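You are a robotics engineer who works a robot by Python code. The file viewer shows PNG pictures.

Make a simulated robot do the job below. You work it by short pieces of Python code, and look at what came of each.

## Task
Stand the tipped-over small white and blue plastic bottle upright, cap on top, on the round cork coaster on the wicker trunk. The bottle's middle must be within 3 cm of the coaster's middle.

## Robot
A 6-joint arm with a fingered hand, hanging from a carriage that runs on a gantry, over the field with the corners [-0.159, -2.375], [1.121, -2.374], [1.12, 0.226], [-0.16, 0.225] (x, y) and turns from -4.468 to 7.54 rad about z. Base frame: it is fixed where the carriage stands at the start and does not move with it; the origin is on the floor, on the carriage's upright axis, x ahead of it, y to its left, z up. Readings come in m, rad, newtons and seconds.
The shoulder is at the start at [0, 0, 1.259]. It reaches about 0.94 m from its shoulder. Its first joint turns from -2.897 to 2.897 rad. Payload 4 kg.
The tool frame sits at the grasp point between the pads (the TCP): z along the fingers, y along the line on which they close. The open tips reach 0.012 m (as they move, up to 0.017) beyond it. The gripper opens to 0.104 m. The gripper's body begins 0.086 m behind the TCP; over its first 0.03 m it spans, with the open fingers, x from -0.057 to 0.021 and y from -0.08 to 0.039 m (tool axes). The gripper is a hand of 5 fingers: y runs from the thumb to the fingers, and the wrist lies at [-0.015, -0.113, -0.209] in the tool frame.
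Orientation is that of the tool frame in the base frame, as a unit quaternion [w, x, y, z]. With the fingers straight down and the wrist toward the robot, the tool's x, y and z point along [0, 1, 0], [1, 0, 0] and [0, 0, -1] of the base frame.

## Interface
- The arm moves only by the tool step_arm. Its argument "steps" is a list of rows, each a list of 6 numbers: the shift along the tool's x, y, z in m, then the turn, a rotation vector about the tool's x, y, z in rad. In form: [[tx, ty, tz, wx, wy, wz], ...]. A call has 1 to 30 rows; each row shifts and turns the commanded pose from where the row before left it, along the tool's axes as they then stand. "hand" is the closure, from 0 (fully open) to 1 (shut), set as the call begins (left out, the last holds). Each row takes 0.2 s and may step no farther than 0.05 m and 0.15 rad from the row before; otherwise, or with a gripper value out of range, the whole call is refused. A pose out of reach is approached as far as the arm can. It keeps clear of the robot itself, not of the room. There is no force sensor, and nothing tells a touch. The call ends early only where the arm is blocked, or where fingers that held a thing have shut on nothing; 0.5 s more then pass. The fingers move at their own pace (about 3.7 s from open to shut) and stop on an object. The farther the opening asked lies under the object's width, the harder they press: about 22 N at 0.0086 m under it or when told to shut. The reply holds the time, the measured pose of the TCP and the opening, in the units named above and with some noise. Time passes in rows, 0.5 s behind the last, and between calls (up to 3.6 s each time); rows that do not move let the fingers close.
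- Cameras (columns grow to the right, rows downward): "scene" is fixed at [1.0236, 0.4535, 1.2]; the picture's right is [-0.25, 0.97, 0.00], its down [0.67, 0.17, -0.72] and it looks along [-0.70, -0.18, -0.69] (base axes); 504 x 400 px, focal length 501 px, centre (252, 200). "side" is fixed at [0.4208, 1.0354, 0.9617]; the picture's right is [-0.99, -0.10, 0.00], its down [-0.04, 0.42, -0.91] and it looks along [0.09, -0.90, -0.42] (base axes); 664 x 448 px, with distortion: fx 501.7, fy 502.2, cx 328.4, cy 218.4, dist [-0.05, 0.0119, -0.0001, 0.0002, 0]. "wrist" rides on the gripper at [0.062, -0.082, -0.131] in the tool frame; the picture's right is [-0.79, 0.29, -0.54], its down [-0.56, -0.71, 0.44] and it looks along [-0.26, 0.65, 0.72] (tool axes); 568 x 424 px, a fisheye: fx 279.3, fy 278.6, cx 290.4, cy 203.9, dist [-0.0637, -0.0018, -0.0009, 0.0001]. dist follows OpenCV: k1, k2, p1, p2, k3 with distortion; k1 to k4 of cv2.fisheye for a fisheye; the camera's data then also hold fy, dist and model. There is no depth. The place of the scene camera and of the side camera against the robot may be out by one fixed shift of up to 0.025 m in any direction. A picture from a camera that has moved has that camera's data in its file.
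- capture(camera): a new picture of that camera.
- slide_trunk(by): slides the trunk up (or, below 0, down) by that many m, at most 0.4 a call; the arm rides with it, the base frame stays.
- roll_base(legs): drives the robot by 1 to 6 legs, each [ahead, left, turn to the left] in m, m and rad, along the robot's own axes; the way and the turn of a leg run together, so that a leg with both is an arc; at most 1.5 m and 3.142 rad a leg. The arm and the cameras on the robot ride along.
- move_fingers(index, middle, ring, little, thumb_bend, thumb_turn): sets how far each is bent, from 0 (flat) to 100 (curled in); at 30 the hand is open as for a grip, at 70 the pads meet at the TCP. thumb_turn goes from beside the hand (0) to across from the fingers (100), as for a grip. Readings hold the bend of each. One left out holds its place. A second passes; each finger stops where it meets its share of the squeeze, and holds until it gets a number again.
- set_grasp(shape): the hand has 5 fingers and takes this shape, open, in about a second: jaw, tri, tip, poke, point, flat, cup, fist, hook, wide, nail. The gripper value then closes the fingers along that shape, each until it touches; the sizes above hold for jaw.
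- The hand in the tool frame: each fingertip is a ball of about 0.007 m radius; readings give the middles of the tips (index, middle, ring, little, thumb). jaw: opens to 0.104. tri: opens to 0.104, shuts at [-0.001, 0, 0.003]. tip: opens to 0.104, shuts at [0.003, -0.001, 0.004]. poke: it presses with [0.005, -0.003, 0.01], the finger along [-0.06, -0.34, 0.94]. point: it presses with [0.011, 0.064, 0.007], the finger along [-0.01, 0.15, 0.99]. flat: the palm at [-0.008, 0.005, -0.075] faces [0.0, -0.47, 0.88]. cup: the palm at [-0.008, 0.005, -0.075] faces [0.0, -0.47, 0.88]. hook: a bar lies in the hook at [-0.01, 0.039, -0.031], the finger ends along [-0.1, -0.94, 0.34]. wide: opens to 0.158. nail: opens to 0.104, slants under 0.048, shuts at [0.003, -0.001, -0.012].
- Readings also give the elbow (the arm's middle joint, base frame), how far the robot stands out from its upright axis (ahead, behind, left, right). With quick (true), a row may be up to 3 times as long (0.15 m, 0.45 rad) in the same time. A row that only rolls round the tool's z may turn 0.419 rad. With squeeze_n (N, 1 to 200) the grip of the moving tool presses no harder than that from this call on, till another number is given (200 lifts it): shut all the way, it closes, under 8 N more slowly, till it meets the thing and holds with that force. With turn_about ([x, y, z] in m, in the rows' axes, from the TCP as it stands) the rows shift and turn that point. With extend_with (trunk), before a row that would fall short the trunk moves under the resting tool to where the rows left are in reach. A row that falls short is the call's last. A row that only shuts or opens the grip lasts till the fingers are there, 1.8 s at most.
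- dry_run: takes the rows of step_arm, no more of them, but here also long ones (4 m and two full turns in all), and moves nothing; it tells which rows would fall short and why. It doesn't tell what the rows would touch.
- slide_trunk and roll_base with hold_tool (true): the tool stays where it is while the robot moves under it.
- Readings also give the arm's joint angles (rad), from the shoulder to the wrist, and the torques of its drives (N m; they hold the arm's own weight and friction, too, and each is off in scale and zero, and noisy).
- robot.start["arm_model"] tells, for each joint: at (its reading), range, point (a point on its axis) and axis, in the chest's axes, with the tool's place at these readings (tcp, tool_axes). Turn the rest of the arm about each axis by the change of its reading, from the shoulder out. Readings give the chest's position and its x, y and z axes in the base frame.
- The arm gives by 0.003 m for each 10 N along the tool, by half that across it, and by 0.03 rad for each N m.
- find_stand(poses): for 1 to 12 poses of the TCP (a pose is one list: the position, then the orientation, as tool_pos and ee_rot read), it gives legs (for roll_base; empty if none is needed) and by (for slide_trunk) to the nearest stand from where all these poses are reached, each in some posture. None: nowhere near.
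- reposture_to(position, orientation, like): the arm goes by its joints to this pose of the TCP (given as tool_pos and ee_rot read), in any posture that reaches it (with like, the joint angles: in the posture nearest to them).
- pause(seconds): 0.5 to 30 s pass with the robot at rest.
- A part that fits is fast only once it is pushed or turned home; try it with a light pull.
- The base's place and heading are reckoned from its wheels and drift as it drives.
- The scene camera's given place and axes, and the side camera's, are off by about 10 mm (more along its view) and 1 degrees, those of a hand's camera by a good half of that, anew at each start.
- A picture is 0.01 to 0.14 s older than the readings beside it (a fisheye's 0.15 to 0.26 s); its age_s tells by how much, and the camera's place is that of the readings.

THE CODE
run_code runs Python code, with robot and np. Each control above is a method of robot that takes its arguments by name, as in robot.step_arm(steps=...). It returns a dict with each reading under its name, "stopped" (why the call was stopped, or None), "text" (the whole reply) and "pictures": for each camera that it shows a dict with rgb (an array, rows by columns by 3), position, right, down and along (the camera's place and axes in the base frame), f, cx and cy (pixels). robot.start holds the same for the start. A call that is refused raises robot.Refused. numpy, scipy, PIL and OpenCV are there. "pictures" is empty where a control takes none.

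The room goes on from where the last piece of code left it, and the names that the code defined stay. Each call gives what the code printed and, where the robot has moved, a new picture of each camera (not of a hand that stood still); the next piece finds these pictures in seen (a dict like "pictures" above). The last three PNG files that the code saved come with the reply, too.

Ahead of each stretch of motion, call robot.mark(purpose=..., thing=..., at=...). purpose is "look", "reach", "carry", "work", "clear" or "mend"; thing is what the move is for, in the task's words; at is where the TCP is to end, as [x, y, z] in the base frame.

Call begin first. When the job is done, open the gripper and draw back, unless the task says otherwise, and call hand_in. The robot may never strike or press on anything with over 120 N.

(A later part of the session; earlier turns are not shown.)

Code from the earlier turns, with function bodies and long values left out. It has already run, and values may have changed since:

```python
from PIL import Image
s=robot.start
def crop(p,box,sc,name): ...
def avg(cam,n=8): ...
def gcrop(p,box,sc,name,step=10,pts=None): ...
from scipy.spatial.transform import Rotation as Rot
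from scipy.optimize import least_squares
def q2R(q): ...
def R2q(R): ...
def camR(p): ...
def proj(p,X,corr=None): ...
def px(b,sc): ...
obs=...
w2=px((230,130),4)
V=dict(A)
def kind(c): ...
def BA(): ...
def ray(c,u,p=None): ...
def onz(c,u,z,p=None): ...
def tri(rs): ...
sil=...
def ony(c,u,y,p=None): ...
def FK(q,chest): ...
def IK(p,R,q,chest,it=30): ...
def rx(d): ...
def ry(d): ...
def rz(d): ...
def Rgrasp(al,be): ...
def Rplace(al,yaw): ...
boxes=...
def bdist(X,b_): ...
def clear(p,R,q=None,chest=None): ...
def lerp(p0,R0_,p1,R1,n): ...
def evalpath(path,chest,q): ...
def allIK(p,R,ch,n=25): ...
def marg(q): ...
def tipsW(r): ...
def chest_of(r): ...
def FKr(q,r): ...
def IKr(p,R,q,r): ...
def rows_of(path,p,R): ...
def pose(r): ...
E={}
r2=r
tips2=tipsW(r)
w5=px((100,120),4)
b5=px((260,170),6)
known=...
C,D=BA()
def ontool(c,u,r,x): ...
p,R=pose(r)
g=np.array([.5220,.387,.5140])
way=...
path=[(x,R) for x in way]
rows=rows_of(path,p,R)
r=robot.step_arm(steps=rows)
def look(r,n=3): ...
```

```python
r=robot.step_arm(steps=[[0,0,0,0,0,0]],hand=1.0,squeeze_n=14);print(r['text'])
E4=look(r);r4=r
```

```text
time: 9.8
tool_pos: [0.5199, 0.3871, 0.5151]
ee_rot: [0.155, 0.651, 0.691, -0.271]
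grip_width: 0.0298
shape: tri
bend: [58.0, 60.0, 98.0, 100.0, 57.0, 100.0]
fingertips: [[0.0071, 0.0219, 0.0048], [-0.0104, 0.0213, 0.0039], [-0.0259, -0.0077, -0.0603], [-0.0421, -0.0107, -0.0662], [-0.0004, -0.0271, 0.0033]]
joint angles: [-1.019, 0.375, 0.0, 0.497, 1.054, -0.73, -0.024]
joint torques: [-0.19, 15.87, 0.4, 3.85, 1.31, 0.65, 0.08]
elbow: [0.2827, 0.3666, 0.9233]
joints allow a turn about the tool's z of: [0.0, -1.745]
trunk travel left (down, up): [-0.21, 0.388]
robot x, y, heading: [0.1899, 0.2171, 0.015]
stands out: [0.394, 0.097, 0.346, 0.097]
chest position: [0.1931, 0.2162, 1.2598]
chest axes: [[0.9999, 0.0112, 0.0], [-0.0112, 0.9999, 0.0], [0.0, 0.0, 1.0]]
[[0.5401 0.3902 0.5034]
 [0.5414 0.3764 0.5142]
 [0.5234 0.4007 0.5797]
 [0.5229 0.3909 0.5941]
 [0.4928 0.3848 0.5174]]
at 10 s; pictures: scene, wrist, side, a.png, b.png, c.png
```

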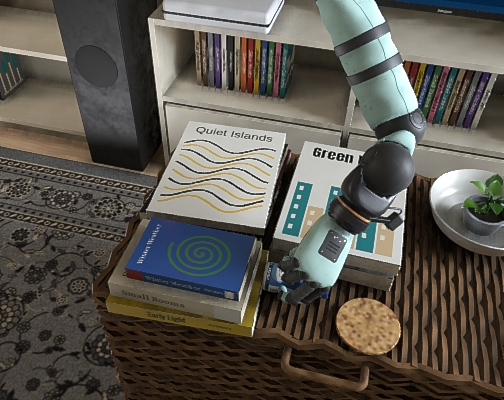

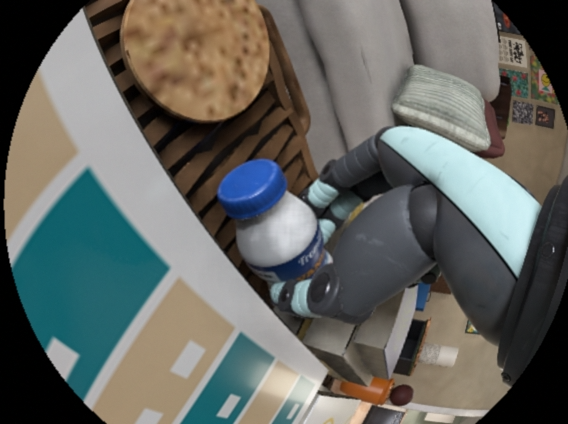

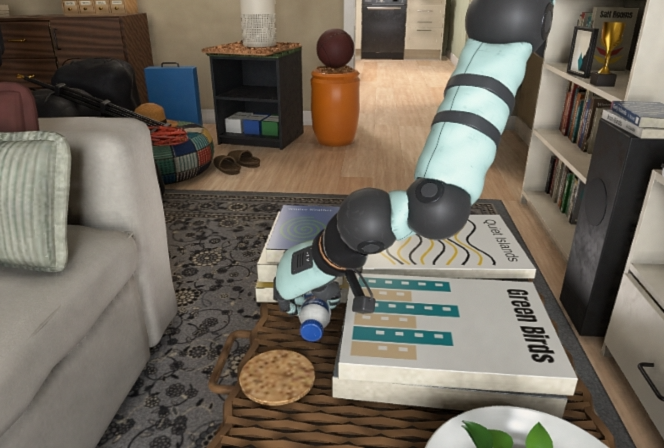

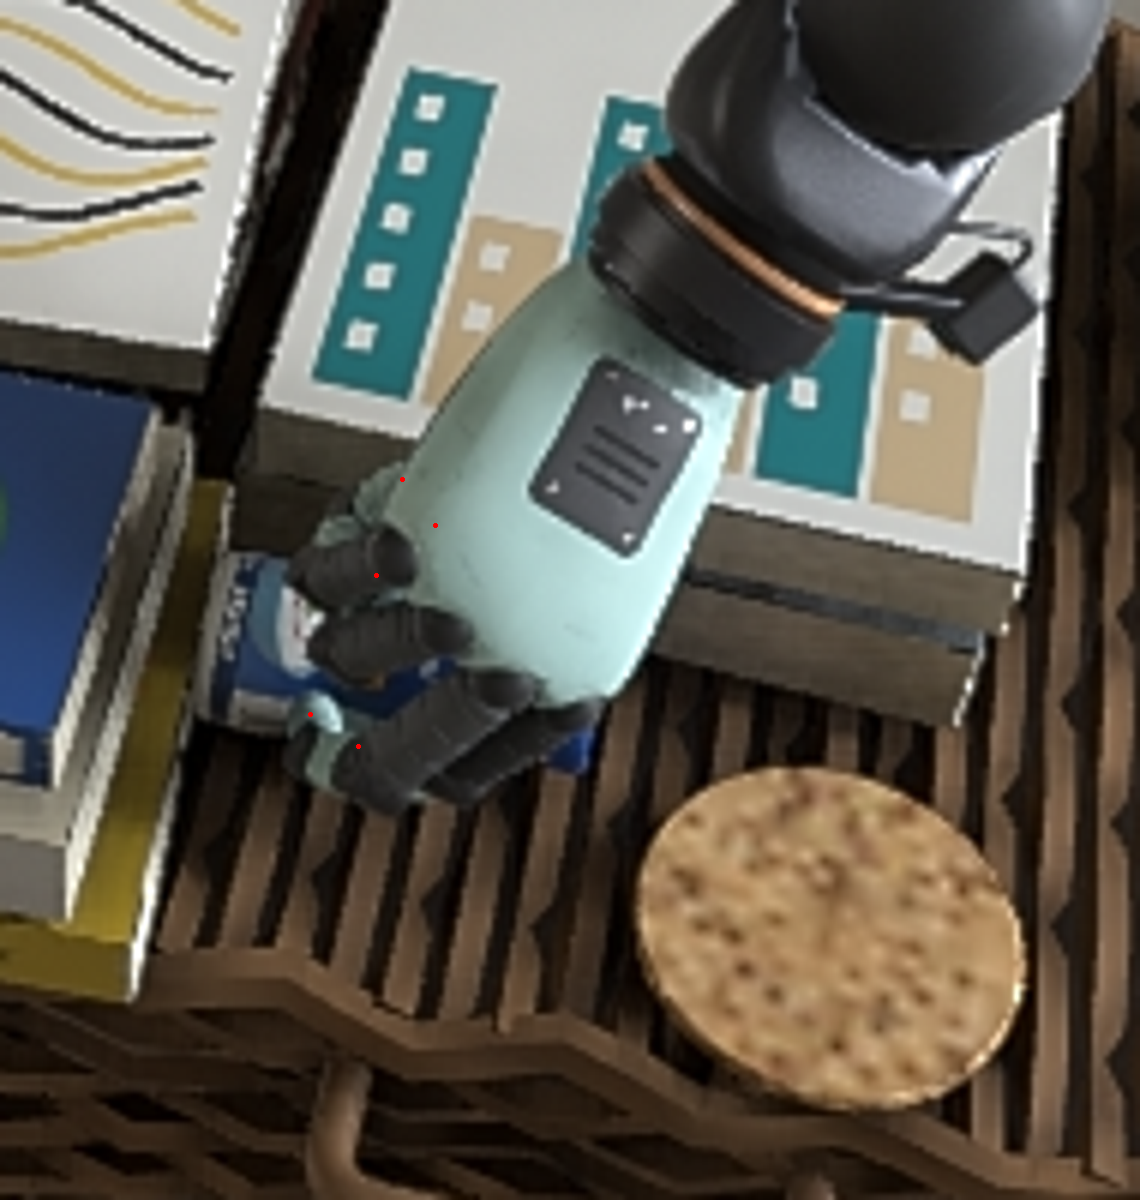

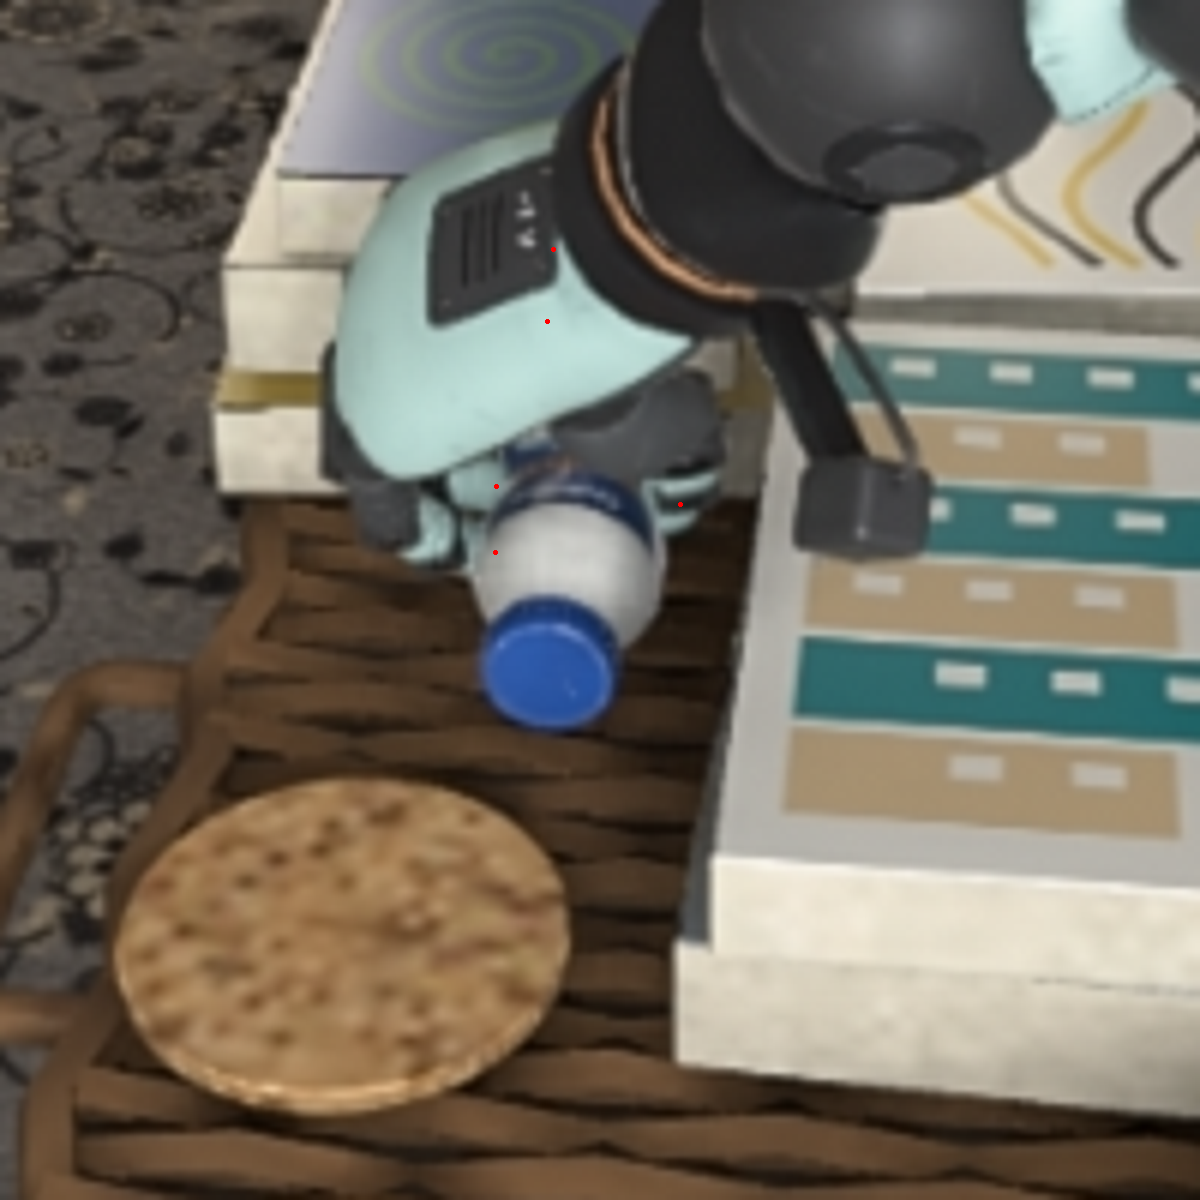

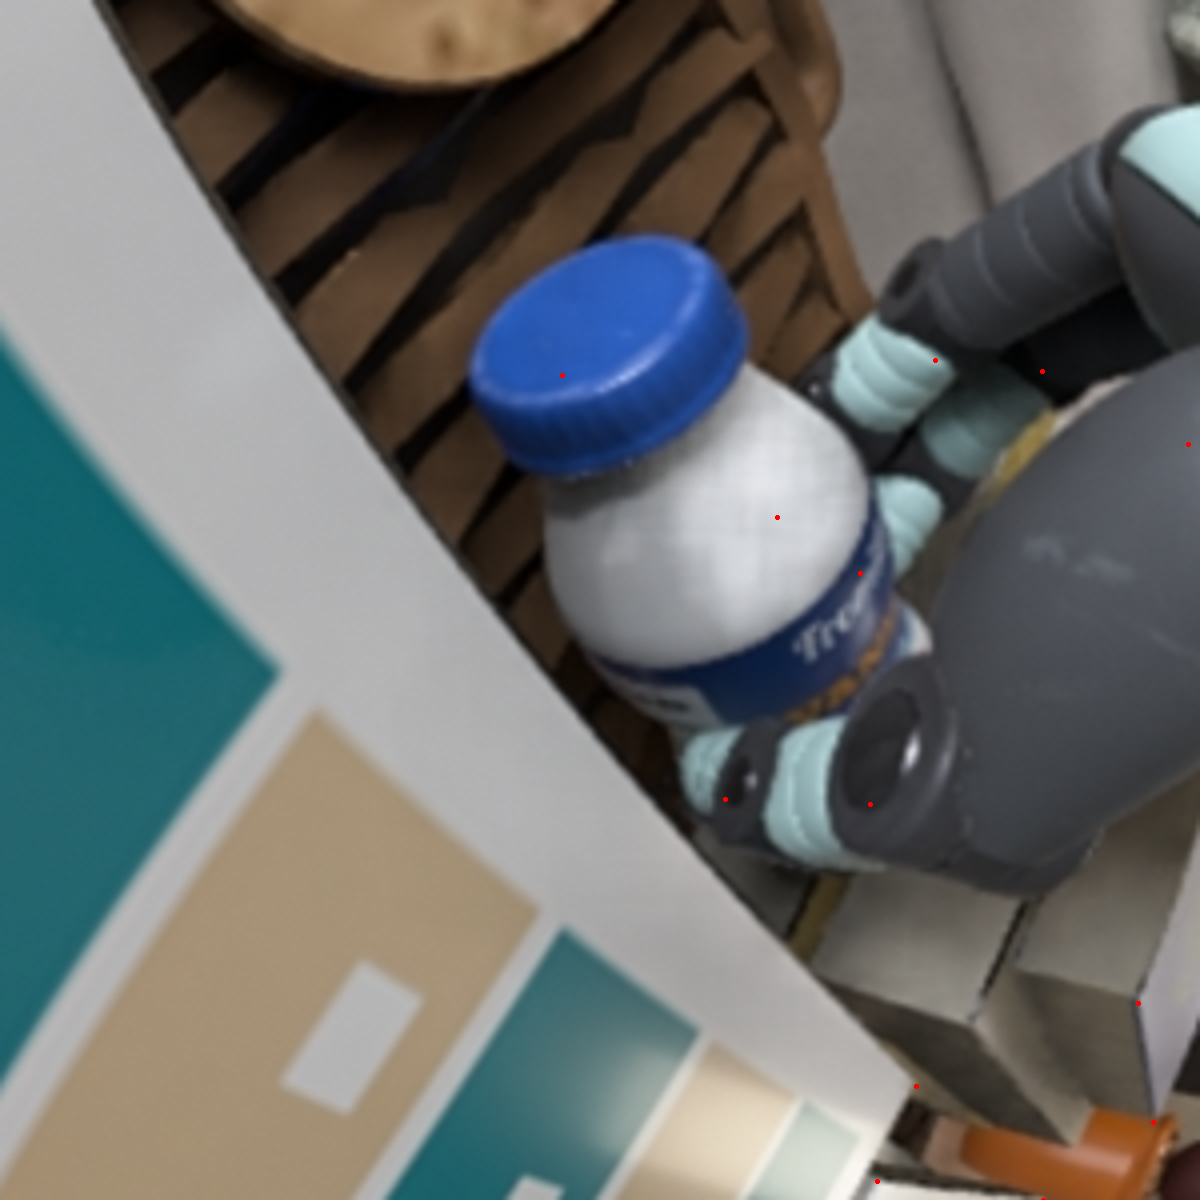

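```python
from scipy.interpolate import PchipInterpolator
p,R=pose(r)
bb=R.T@(np.array([.5195,.344,.5118])-p); bc=R.T@(np.array([.5195,.451,.5122])-p)
def upright(bb,bc,yaw):
    ax=(bc-bb)/np.linalg.norm(bc-bb); y=np.array([0,1.,0]); y-=ax*(ax@y); y/=np.linalg.norm(y)
    return rz(yaw)@np.array([y,np.cross(ax,y),ax])
CO=np.array([.5555,.519,.4925])
Rp=upright(bb,bc,3); pl=CO-Rp@bb; print(bb,bc,pl,Rp.T.round(3))
hov=pl+[0,0,.018]
n=17
key=PchipInterpolator([0,.12,.25,.55,.85,1],[p,p+[.002,.007,.015],p+[.006,.022,.04],[.541,.465,.578],hov+[-.001,-.004,.012],hov])
fr=PchipInterpolator([0,.1,.25,.85,1],[0,0,.1,.95,1])
rv=Rot.from_matrix(Rp@R.T).as_rotvec()
carry=[(key(t),Rot.from_rotvec(rv*fr(t)).as_matrix()@R) for t in np.linspace(0,1,n+1)[1:]]
def bpts(bb,bc):
    ax=(bc-bb)/np.linalg.norm(bc-bb);u=np.cross(ax,[0,1,0]);u/=np.linalg.norm(u);v=np.cross(ax,u)
    return np.array([bb+ax*h+rr*(np.cos(t)*u+np.sin(t)*v) for h,rr in[(0,.021),(.008,.0243),(.023,.0243),(.039,.0215),(.063,.0243),(.096,.017),(.107,.0162)] for t in np.linspace(0,2*np.pi,25)[:-1]])
BP=bpts(bb,bc); q=np.array(r['joint angles'])
for x,Rx in carry+[(pl,Rp)]:
    q,e,sv=IKr(x,Rx,q,r); W=BP@Rx.T+x
    print(x.round(3),q.round(2),round(e,4),clear(x,Rx,q,chest_of(r)[0])[:2],min((round(float(bdist(W,b_).min()),3),k) for k,b_ in boxes.items()))
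rows=rows_of(carry,p,R);print(np.linalg.norm(np.array(rows)[:,3:],axis=1).round(3))
print(robot.dry_run(steps=rows+rows_of([(pl,Rp)],*carry[-1]))['text'])
```

```text
[-0.03328463 -0.00000731  0.02758249] [ 0.05387458  0.00038033 -0.03448427] [0.55551675 0.5158358  0.53561204] [[-0.033  0.579  0.815]
 [ 0.999  0.052  0.004]
 [-0.041  0.814 -0.58 ]]
[0.521 0.39  0.522] [-1.03  0.36  0.    0.54  1.09 -0.75 -0.06] 0.0 [(0.036, 'little', 'small'), (0.036, 'little', 'blue')] (-0.0, 'yellow')
[0.522 0.394 0.53 ] [-1.03  0.35  0.    0.6   1.12 -0.77 -0.11] 0.0 [(0.041, 'little', 'blue'), (0.044, 'little', 'small')] (0.004, 'yellow')
[0.523 0.4   0.541] [-1.03  0.29  0.    0.77  1.16 -0.82 -0.19] 0.0001 [(0.047, 'little', 'blue'), (0.053, 'little', 'small')] (0.011, 'yellow')
[0.525 0.407 0.553] [-1.01  0.23  0.    0.95  1.17 -0.86 -0.23] 0.0001 [(0.054, 'little', 'blue'), (0.063, 'little', 'small')] (0.022, 'yellow')
[0.528 0.416 0.56 ] [-0.99  0.17  0.    1.09  1.12 -0.89 -0.21] 0.0 [(0.06, 'little', 'blue'), (0.069, 'little', 'small')] (0.032, 'green')
[0.531 0.427 0.566] [-0.95  0.11  0.    1.23  1.02 -0.92 -0.13] 0.0001 [(0.065, 'little', 'blue'), (0.073, 'little', 'small')] (0.035, 'green')
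[0.534 0.438 0.572] [-0.89  0.03  0.    1.35  0.83 -0.93  0.02] 0.0 [(0.07, 'little', 'blue'), (0.077, 'little', 'small')] (0.038, 'green')
[0.537 0.45  0.576] [-0.79 -0.04  0.    1.45  0.56 -0.91  0.23] 0.0 [(0.074, 'little', 'blue'), (0.079, 'little', 'small')] (0.041, 'green')
[0.54  0.461 0.578] [-0.68 -0.09  0.    1.49  0.27 -0.82  0.45] 0.0 [(0.077, 'little', 'blue'), (0.08, 'little', 'small')] (0.042, 'trunk')
[0.543 0.472 0.578] [-0.55 -0.11  0.    1.47  0.02 -0.69  0.61] 0.0 [(0.079, 'little', 'green'), (0.081, 'little', 'small')] (0.041, 'trunk')
[0.546 0.483 0.576] [-0.45 -0.11  0.    1.4  -0.17 -0.53  0.73] 0.0 [(0.077, 'little', 'green'), (0.081, 'palmlo', 'blue')] (0.039, 'trunk')
[0.549 0.494 0.574] [-0.38 -0.1   0.    1.31 -0.3  -0.37  0.8 ] 0.0001 [(0.073, 'little', 'trunk'), (0.076, 'little', 'green')] (0.037, 'trunk')
[0.552 0.504 0.571] [-0.34 -0.06  0.    1.2  -0.39 -0.22  0.83] 0.0 [(0.063, 'little', 'trunk'), (0.069, 'palmlo2', 'blue')] (0.036, 'trunk')
[0.554 0.51  0.567] [-0.31 -0.03  0.    1.09 -0.44 -0.1   0.84] 0.0 [(0.055, 'little', 'trunk'), (0.064, 'palmlo2', 'green')] (0.034, 'trunk')
[0.555 0.513 0.564] [-0.29 -0.    0.    1.01 -0.48 -0.03  0.84] 0.0 [(0.048, 'little', 'trunk'), (0.056, 'w7', 'blue')] (0.031, 'trunk')
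[0.555 0.515 0.559] [-0.28  0.02  0.    0.92 -0.51  0.04  0.82] 0.0 [(0.042, 'little', 'trunk'), (0.047, 'w7', 'blue')] (0.027, 'trunk')
[0.556 0.516 0.554] [-0.27  0.05  0.    0.85 -0.52  0.09  0.81] 0.0 [(0.035, 'little', 'trunk'), (0.039, 'w7', 'blue')] (0.022, 'trunk')
[0.556 0.516 0.536] [-0.27  0.12  0.    0.67 -0.53  0.19  0.75] 0.0 [(0.017, 'little', 'trunk'), (0.025, 'w7', 'blue')] (0.005, 'trunk')
[0.    0.004 0.052 0.081 0.089 0.119 0.142 0.158 0.165 0.165 0.156 0.14  0.115 0.082 0.048 0.035 0.02 ]
every row is in reach
fingertips at the last pose, as now bent (base frame): [[0.578, 0.525, 0.539], [0.577, 0.514, 0.525], [0.552, 0.452, 0.549], [0.55, 0.437, 0.54], [0.529, 0.517, 0.534]]
at 10 s; pictures: scene, wrist, side
```

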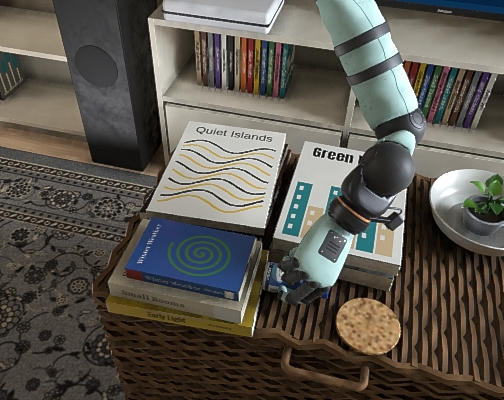

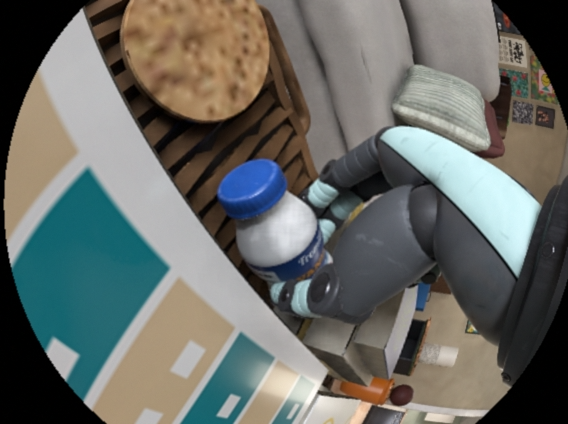

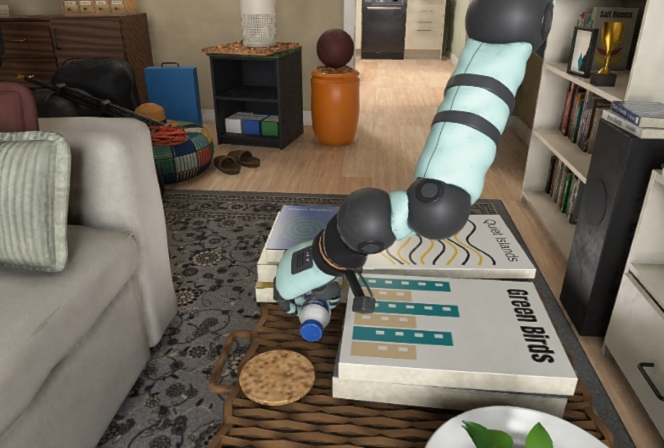

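```python
n=21
carry=[(key(t),Rot.from_rotvec(rv*fr(t)).as_matrix()@R) for t in np.linspace(0,1,n+1)[1:]]
rows=rows_of(carry,p,R);print(np.linalg.norm(np.array(rows)[:,3:],axis=1).max())
robot.mark(purpose="carry",thing="small white and blue plastic bottle",at=[float(v) for v in pl])
r=robot.step_arm(steps=rows[:5]);print(r['text'])
def look2(r,n=3):
    E={}
    for c in ['scene','side','wrist']: E[c],_=avg(c,n)
    p_,R_=pose(r); W=bpts(bb,bc)@R_.T+p_
    for c,nm,h,sc in[('scene','a.png',55,10),('side','b.png',60,9),('wrist','c.png',120,4)]:
        uv=proj(E[c],W,C[c]); m=((uv.min(0)+uv.max(0))/2).astype(int); box=(m[0]-h,m[1]-h,m[0]+h,m[1]+h);print(c,box,sc)
        gcrop(E[c],box,sc,nm,pts=uv)
    return E
E5=look2(r);r5=r
```

```text
0.13407567000096407
time: 11.3
tool_pos: [0.5277, 0.4073, 0.554]
ee_rot: [0.109, 0.667, 0.704, -0.22]
grip_width: 0.0286
shape: tri
bend: [58.0, 60.0, 100.0, 100.0, 57.0, 100.0]
fingertips: [[0.0071, 0.0219, 0.0048], [-0.01, 0.0205, 0.0044], [-0.0262, -0.0058, -0.065], [-0.0422, -0.0077, -0.0698], [0.0002, -0.0263, 0.0031]]
joint angles: [-1.005, 0.223, 0.0, 0.965, 1.169, -0.864, -0.232]
joint torques: [-0.19, 14.21, 0.36, 5.35, 0.74, 0.97, 0.07]
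elbow: [0.2582, 0.3196, 0.9005]
joints allow a turn about the tool's z of: [0.349, -1.92]
trunk travel left (down, up): [-0.21, 0.388]
robot x, y, heading: [0.1899, 0.2171, 0.015]
stands out: [0.399, 0.098, 0.337, 0.098]
chest position: [0.1932, 0.2162, 1.2598]
chest axes: [[0.9999, 0.0112, 0.0001], [-0.0112, 0.9999, 0.0001], [-0.0001, -0.0001, 1.0]]
scene (np.int64(255), np.int64(216), np.int64(365), np.int64(326)) 10
side (np.int64(248), np.int64(235), np.int64(368), np.int64(355)) 9
wrist (np.int64(159), np.int64(112), np.int64(399), np.int64(352)) 4
at 11 s; pictures: scene, wrist, side, a.png, b.png, c.png
```

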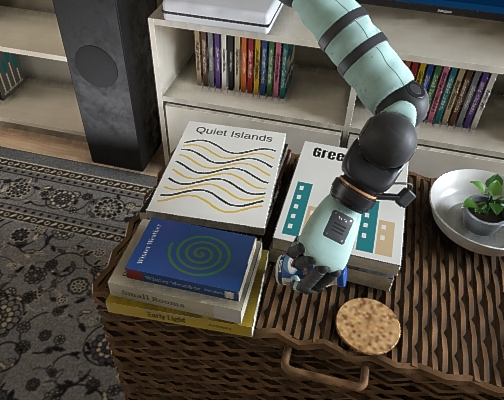

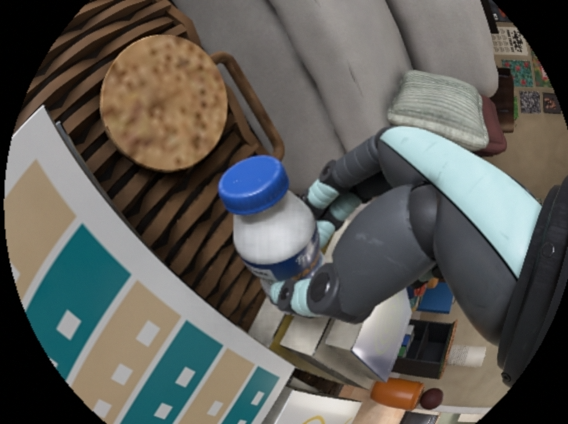

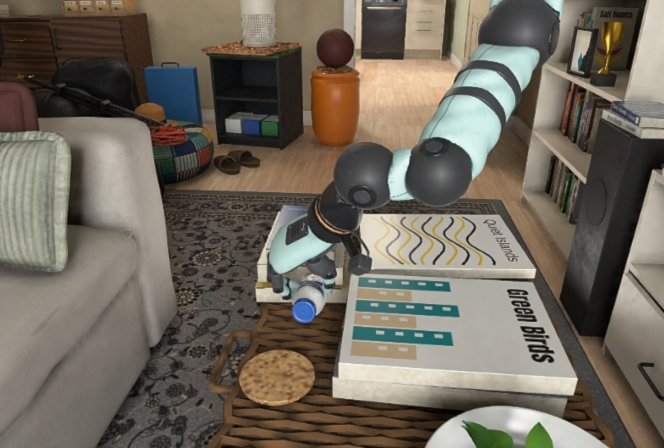

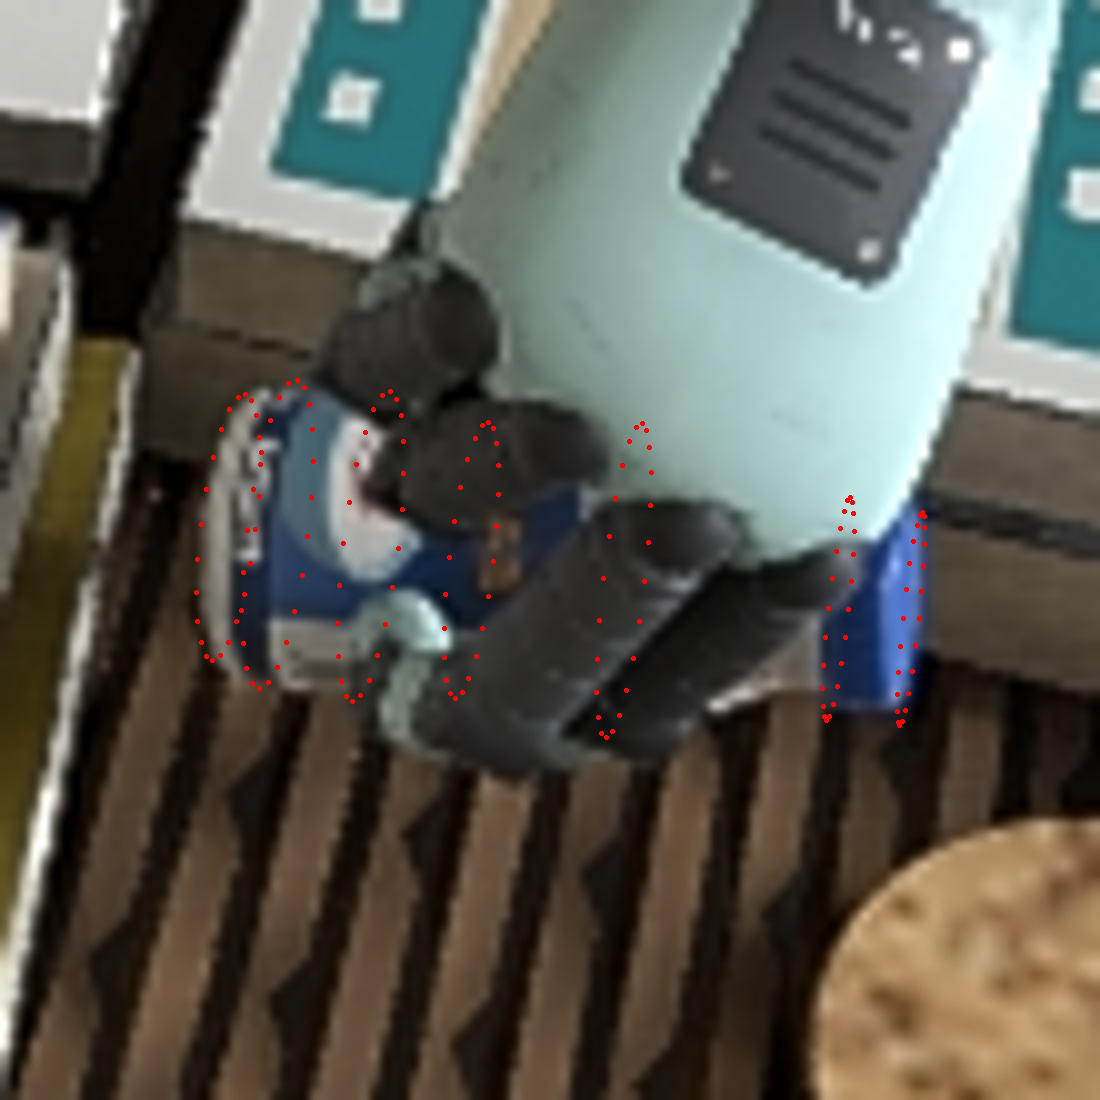

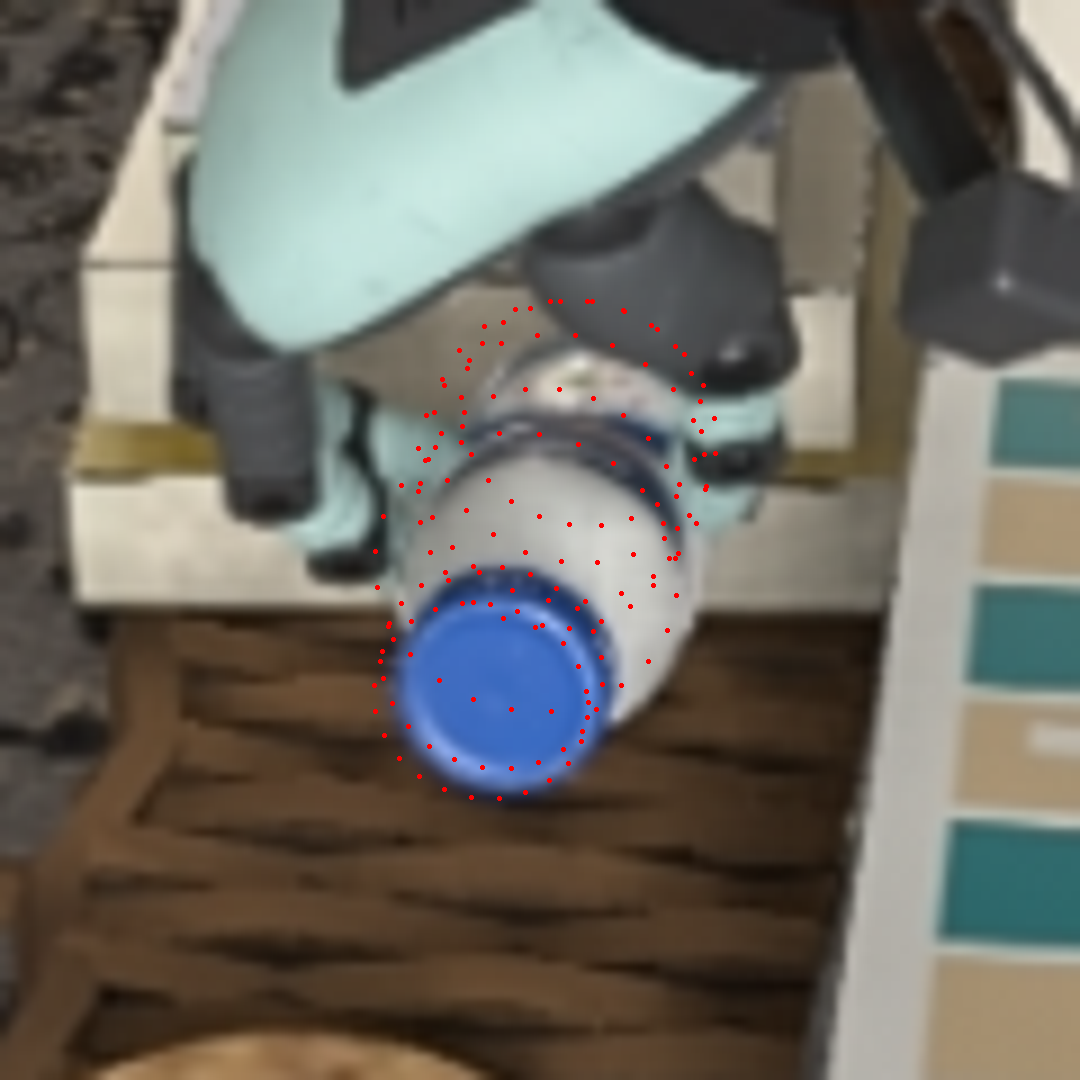

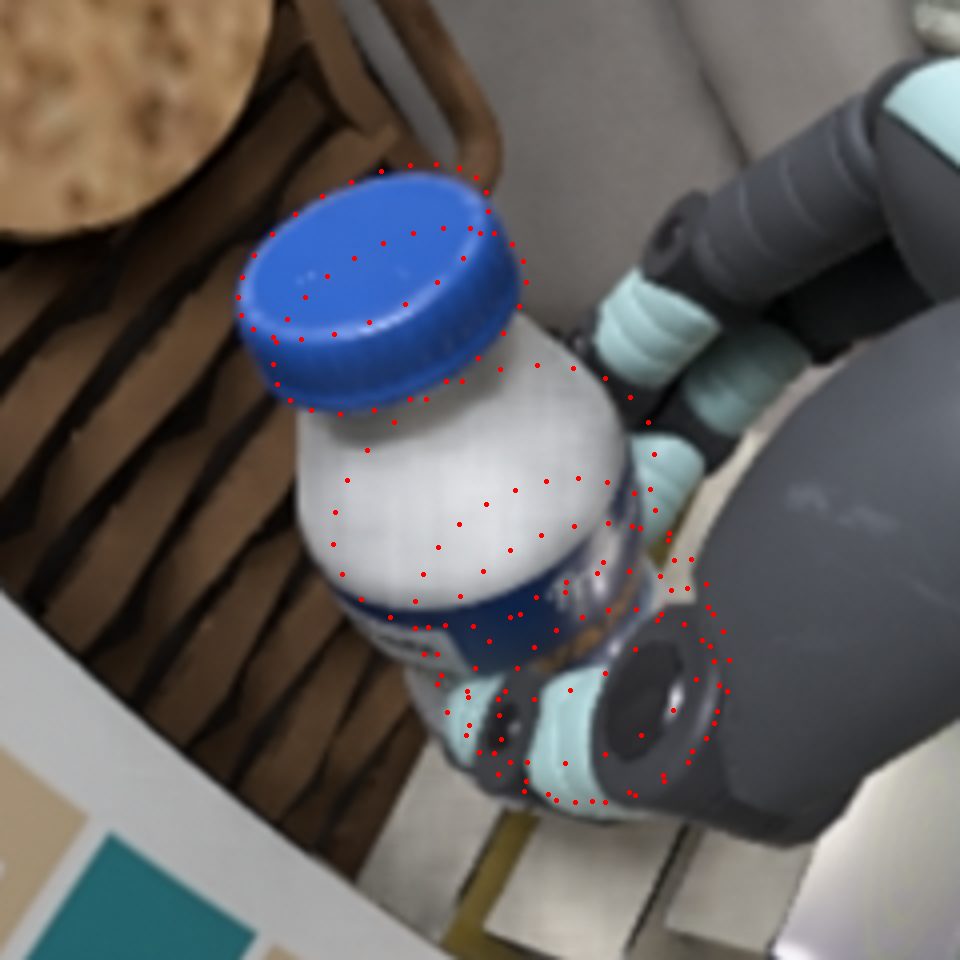

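```python
def pair(ps,box,sc,name):
    ims=[Image.fromarray(p_['rgb']).crop(box).resize(((box[2]-box[0])*sc,(box[3]-box[1])*sc),Image.BICUBIC) for p_ in ps]
    Image.fromarray(np.hstack([np.array(i) for i in ims])).save(name)
pair([E4['wrist'],E5['wrist']],(205,145,365,325),5,'a.png')
pair([E5['side']],(270,255,350,335),12,'b.png')
```

```text
at 11 s; pictures: a.png, b.png
```

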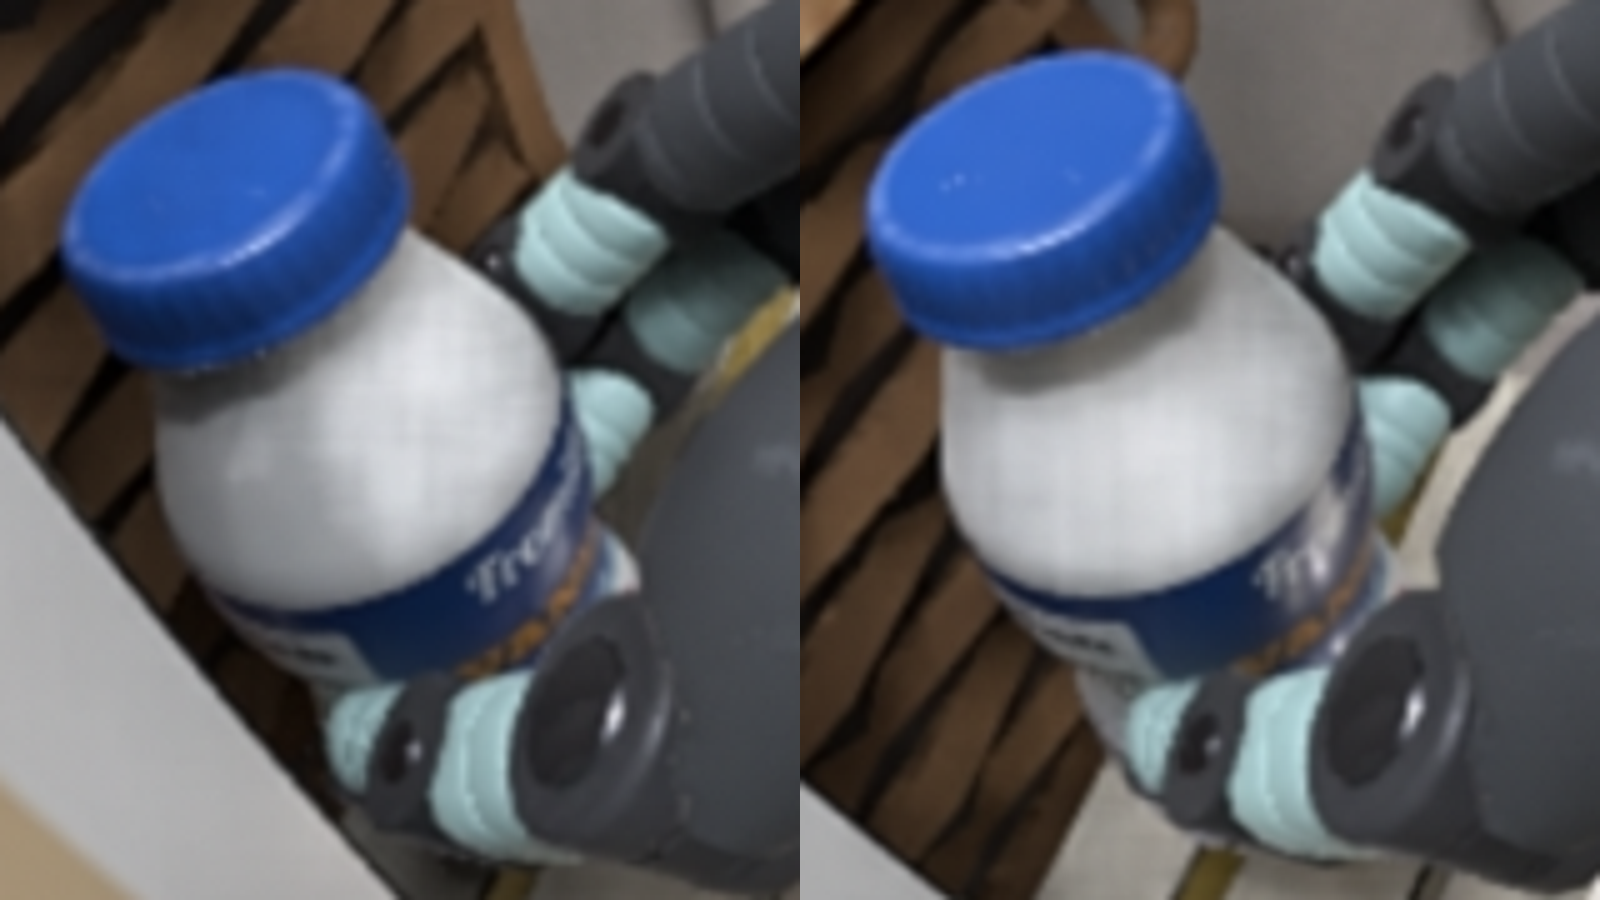

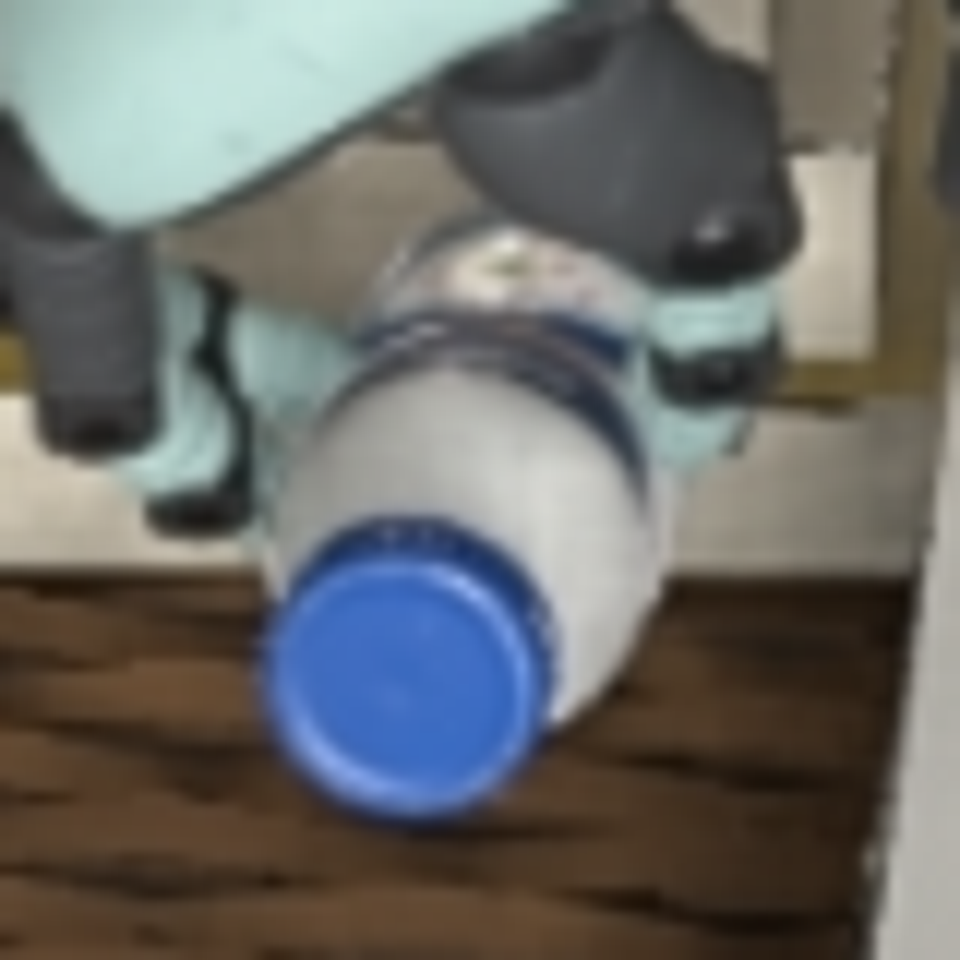

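```python
Rg4=pose(r4)[1]
bb=bb+Rg4.T@np.array([-.002,0,-.006]); bc=bc+Rg4.T@np.array([0,0,.001])
Rp=upright(bb,bc,3); pl=CO-Rp@bb; hov=pl+[0,0,.016]; print(pl,Rp.T.round(3))
p,R=pose(r)
key=PchipInterpolator([0,.4,.8,1],[p,[.541,.462,.575],hov+[-.001,-.005,.011],hov])
fr=PchipInterpolator([0,.1,.8,1],[0,.09,.94,1])
rv=Rot.from_matrix(Rp@R.T).as_rotvec(); n=14
carry=[(key(t),Rot.from_rotvec(rv*fr(t)).as_matrix()@R) for t in np.linspace(0,1,n+1)[1:]]
rows=rows_of(carry,p,R);mx=np.linalg.norm(np.array(rows)[:,3:],axis=1).max();print(mx)
assert mx<.15
r=robot.step_arm(steps=rows);print(r['text'])
E6=look2(r);r6=r
```

```text
[0.5563113  0.51255019 0.5361761 ] [[-0.041  0.632  0.774]
 [ 0.999  0.052  0.011]
 [-0.034  0.773 -0.634]]
0.1446489296773894
time: 14.6
tool_pos: [0.5531, 0.5123, 0.5509]
ee_rot: [-0.307, 0.619, 0.658, 0.297]
grip_width: 0.0286
shape: tri
bend: [58.0, 60.0, 100.0, 100.0, 57.0, 100.0]
fingertips: [[0.0071, 0.0219, 0.0048], [-0.01, 0.0205, 0.0044], [-0.0262, -0.0058, -0.065], [-0.0422, -0.0077, -0.0698], [0.0002, -0.0263, 0.0031]]
joint angles: [-0.302, 0.012, 0.0, 0.946, -0.457, 0.017, 0.806]
joint torques: [-0.22, 10.29, 0.32, 6.03, -0.58, 1.5, -0.04]
elbow: [0.2317, 0.231, 0.8839]
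joints allow a turn about the tool's z of: [2.094, -0.349]
trunk travel left (down, up): [-0.21, 0.388]
robot x, y, heading: [0.1899, 0.2171, 0.015]
stands out: [0.423, 0.094, 0.314, 0.094]
chest position: [0.1931, 0.2161, 1.2598]
chest axes: [[0.9999, 0.0112, 0.0], [-0.0112, 0.9999, 0.0], [0.0, 0.0, 1.0]]
scene (np.int64(319), np.int64(242), np.int64(429), np.int64(352)) 10
side (np.int64(216), np.int64(273), np.int64(336), np.int64(393)) 9
wrist (np.int64(158), np.int64(117), np.int64(398), np.int64(357)) 4
at 15 s; pictures: scene, wrist, side, a.png, b.png, c.png
```

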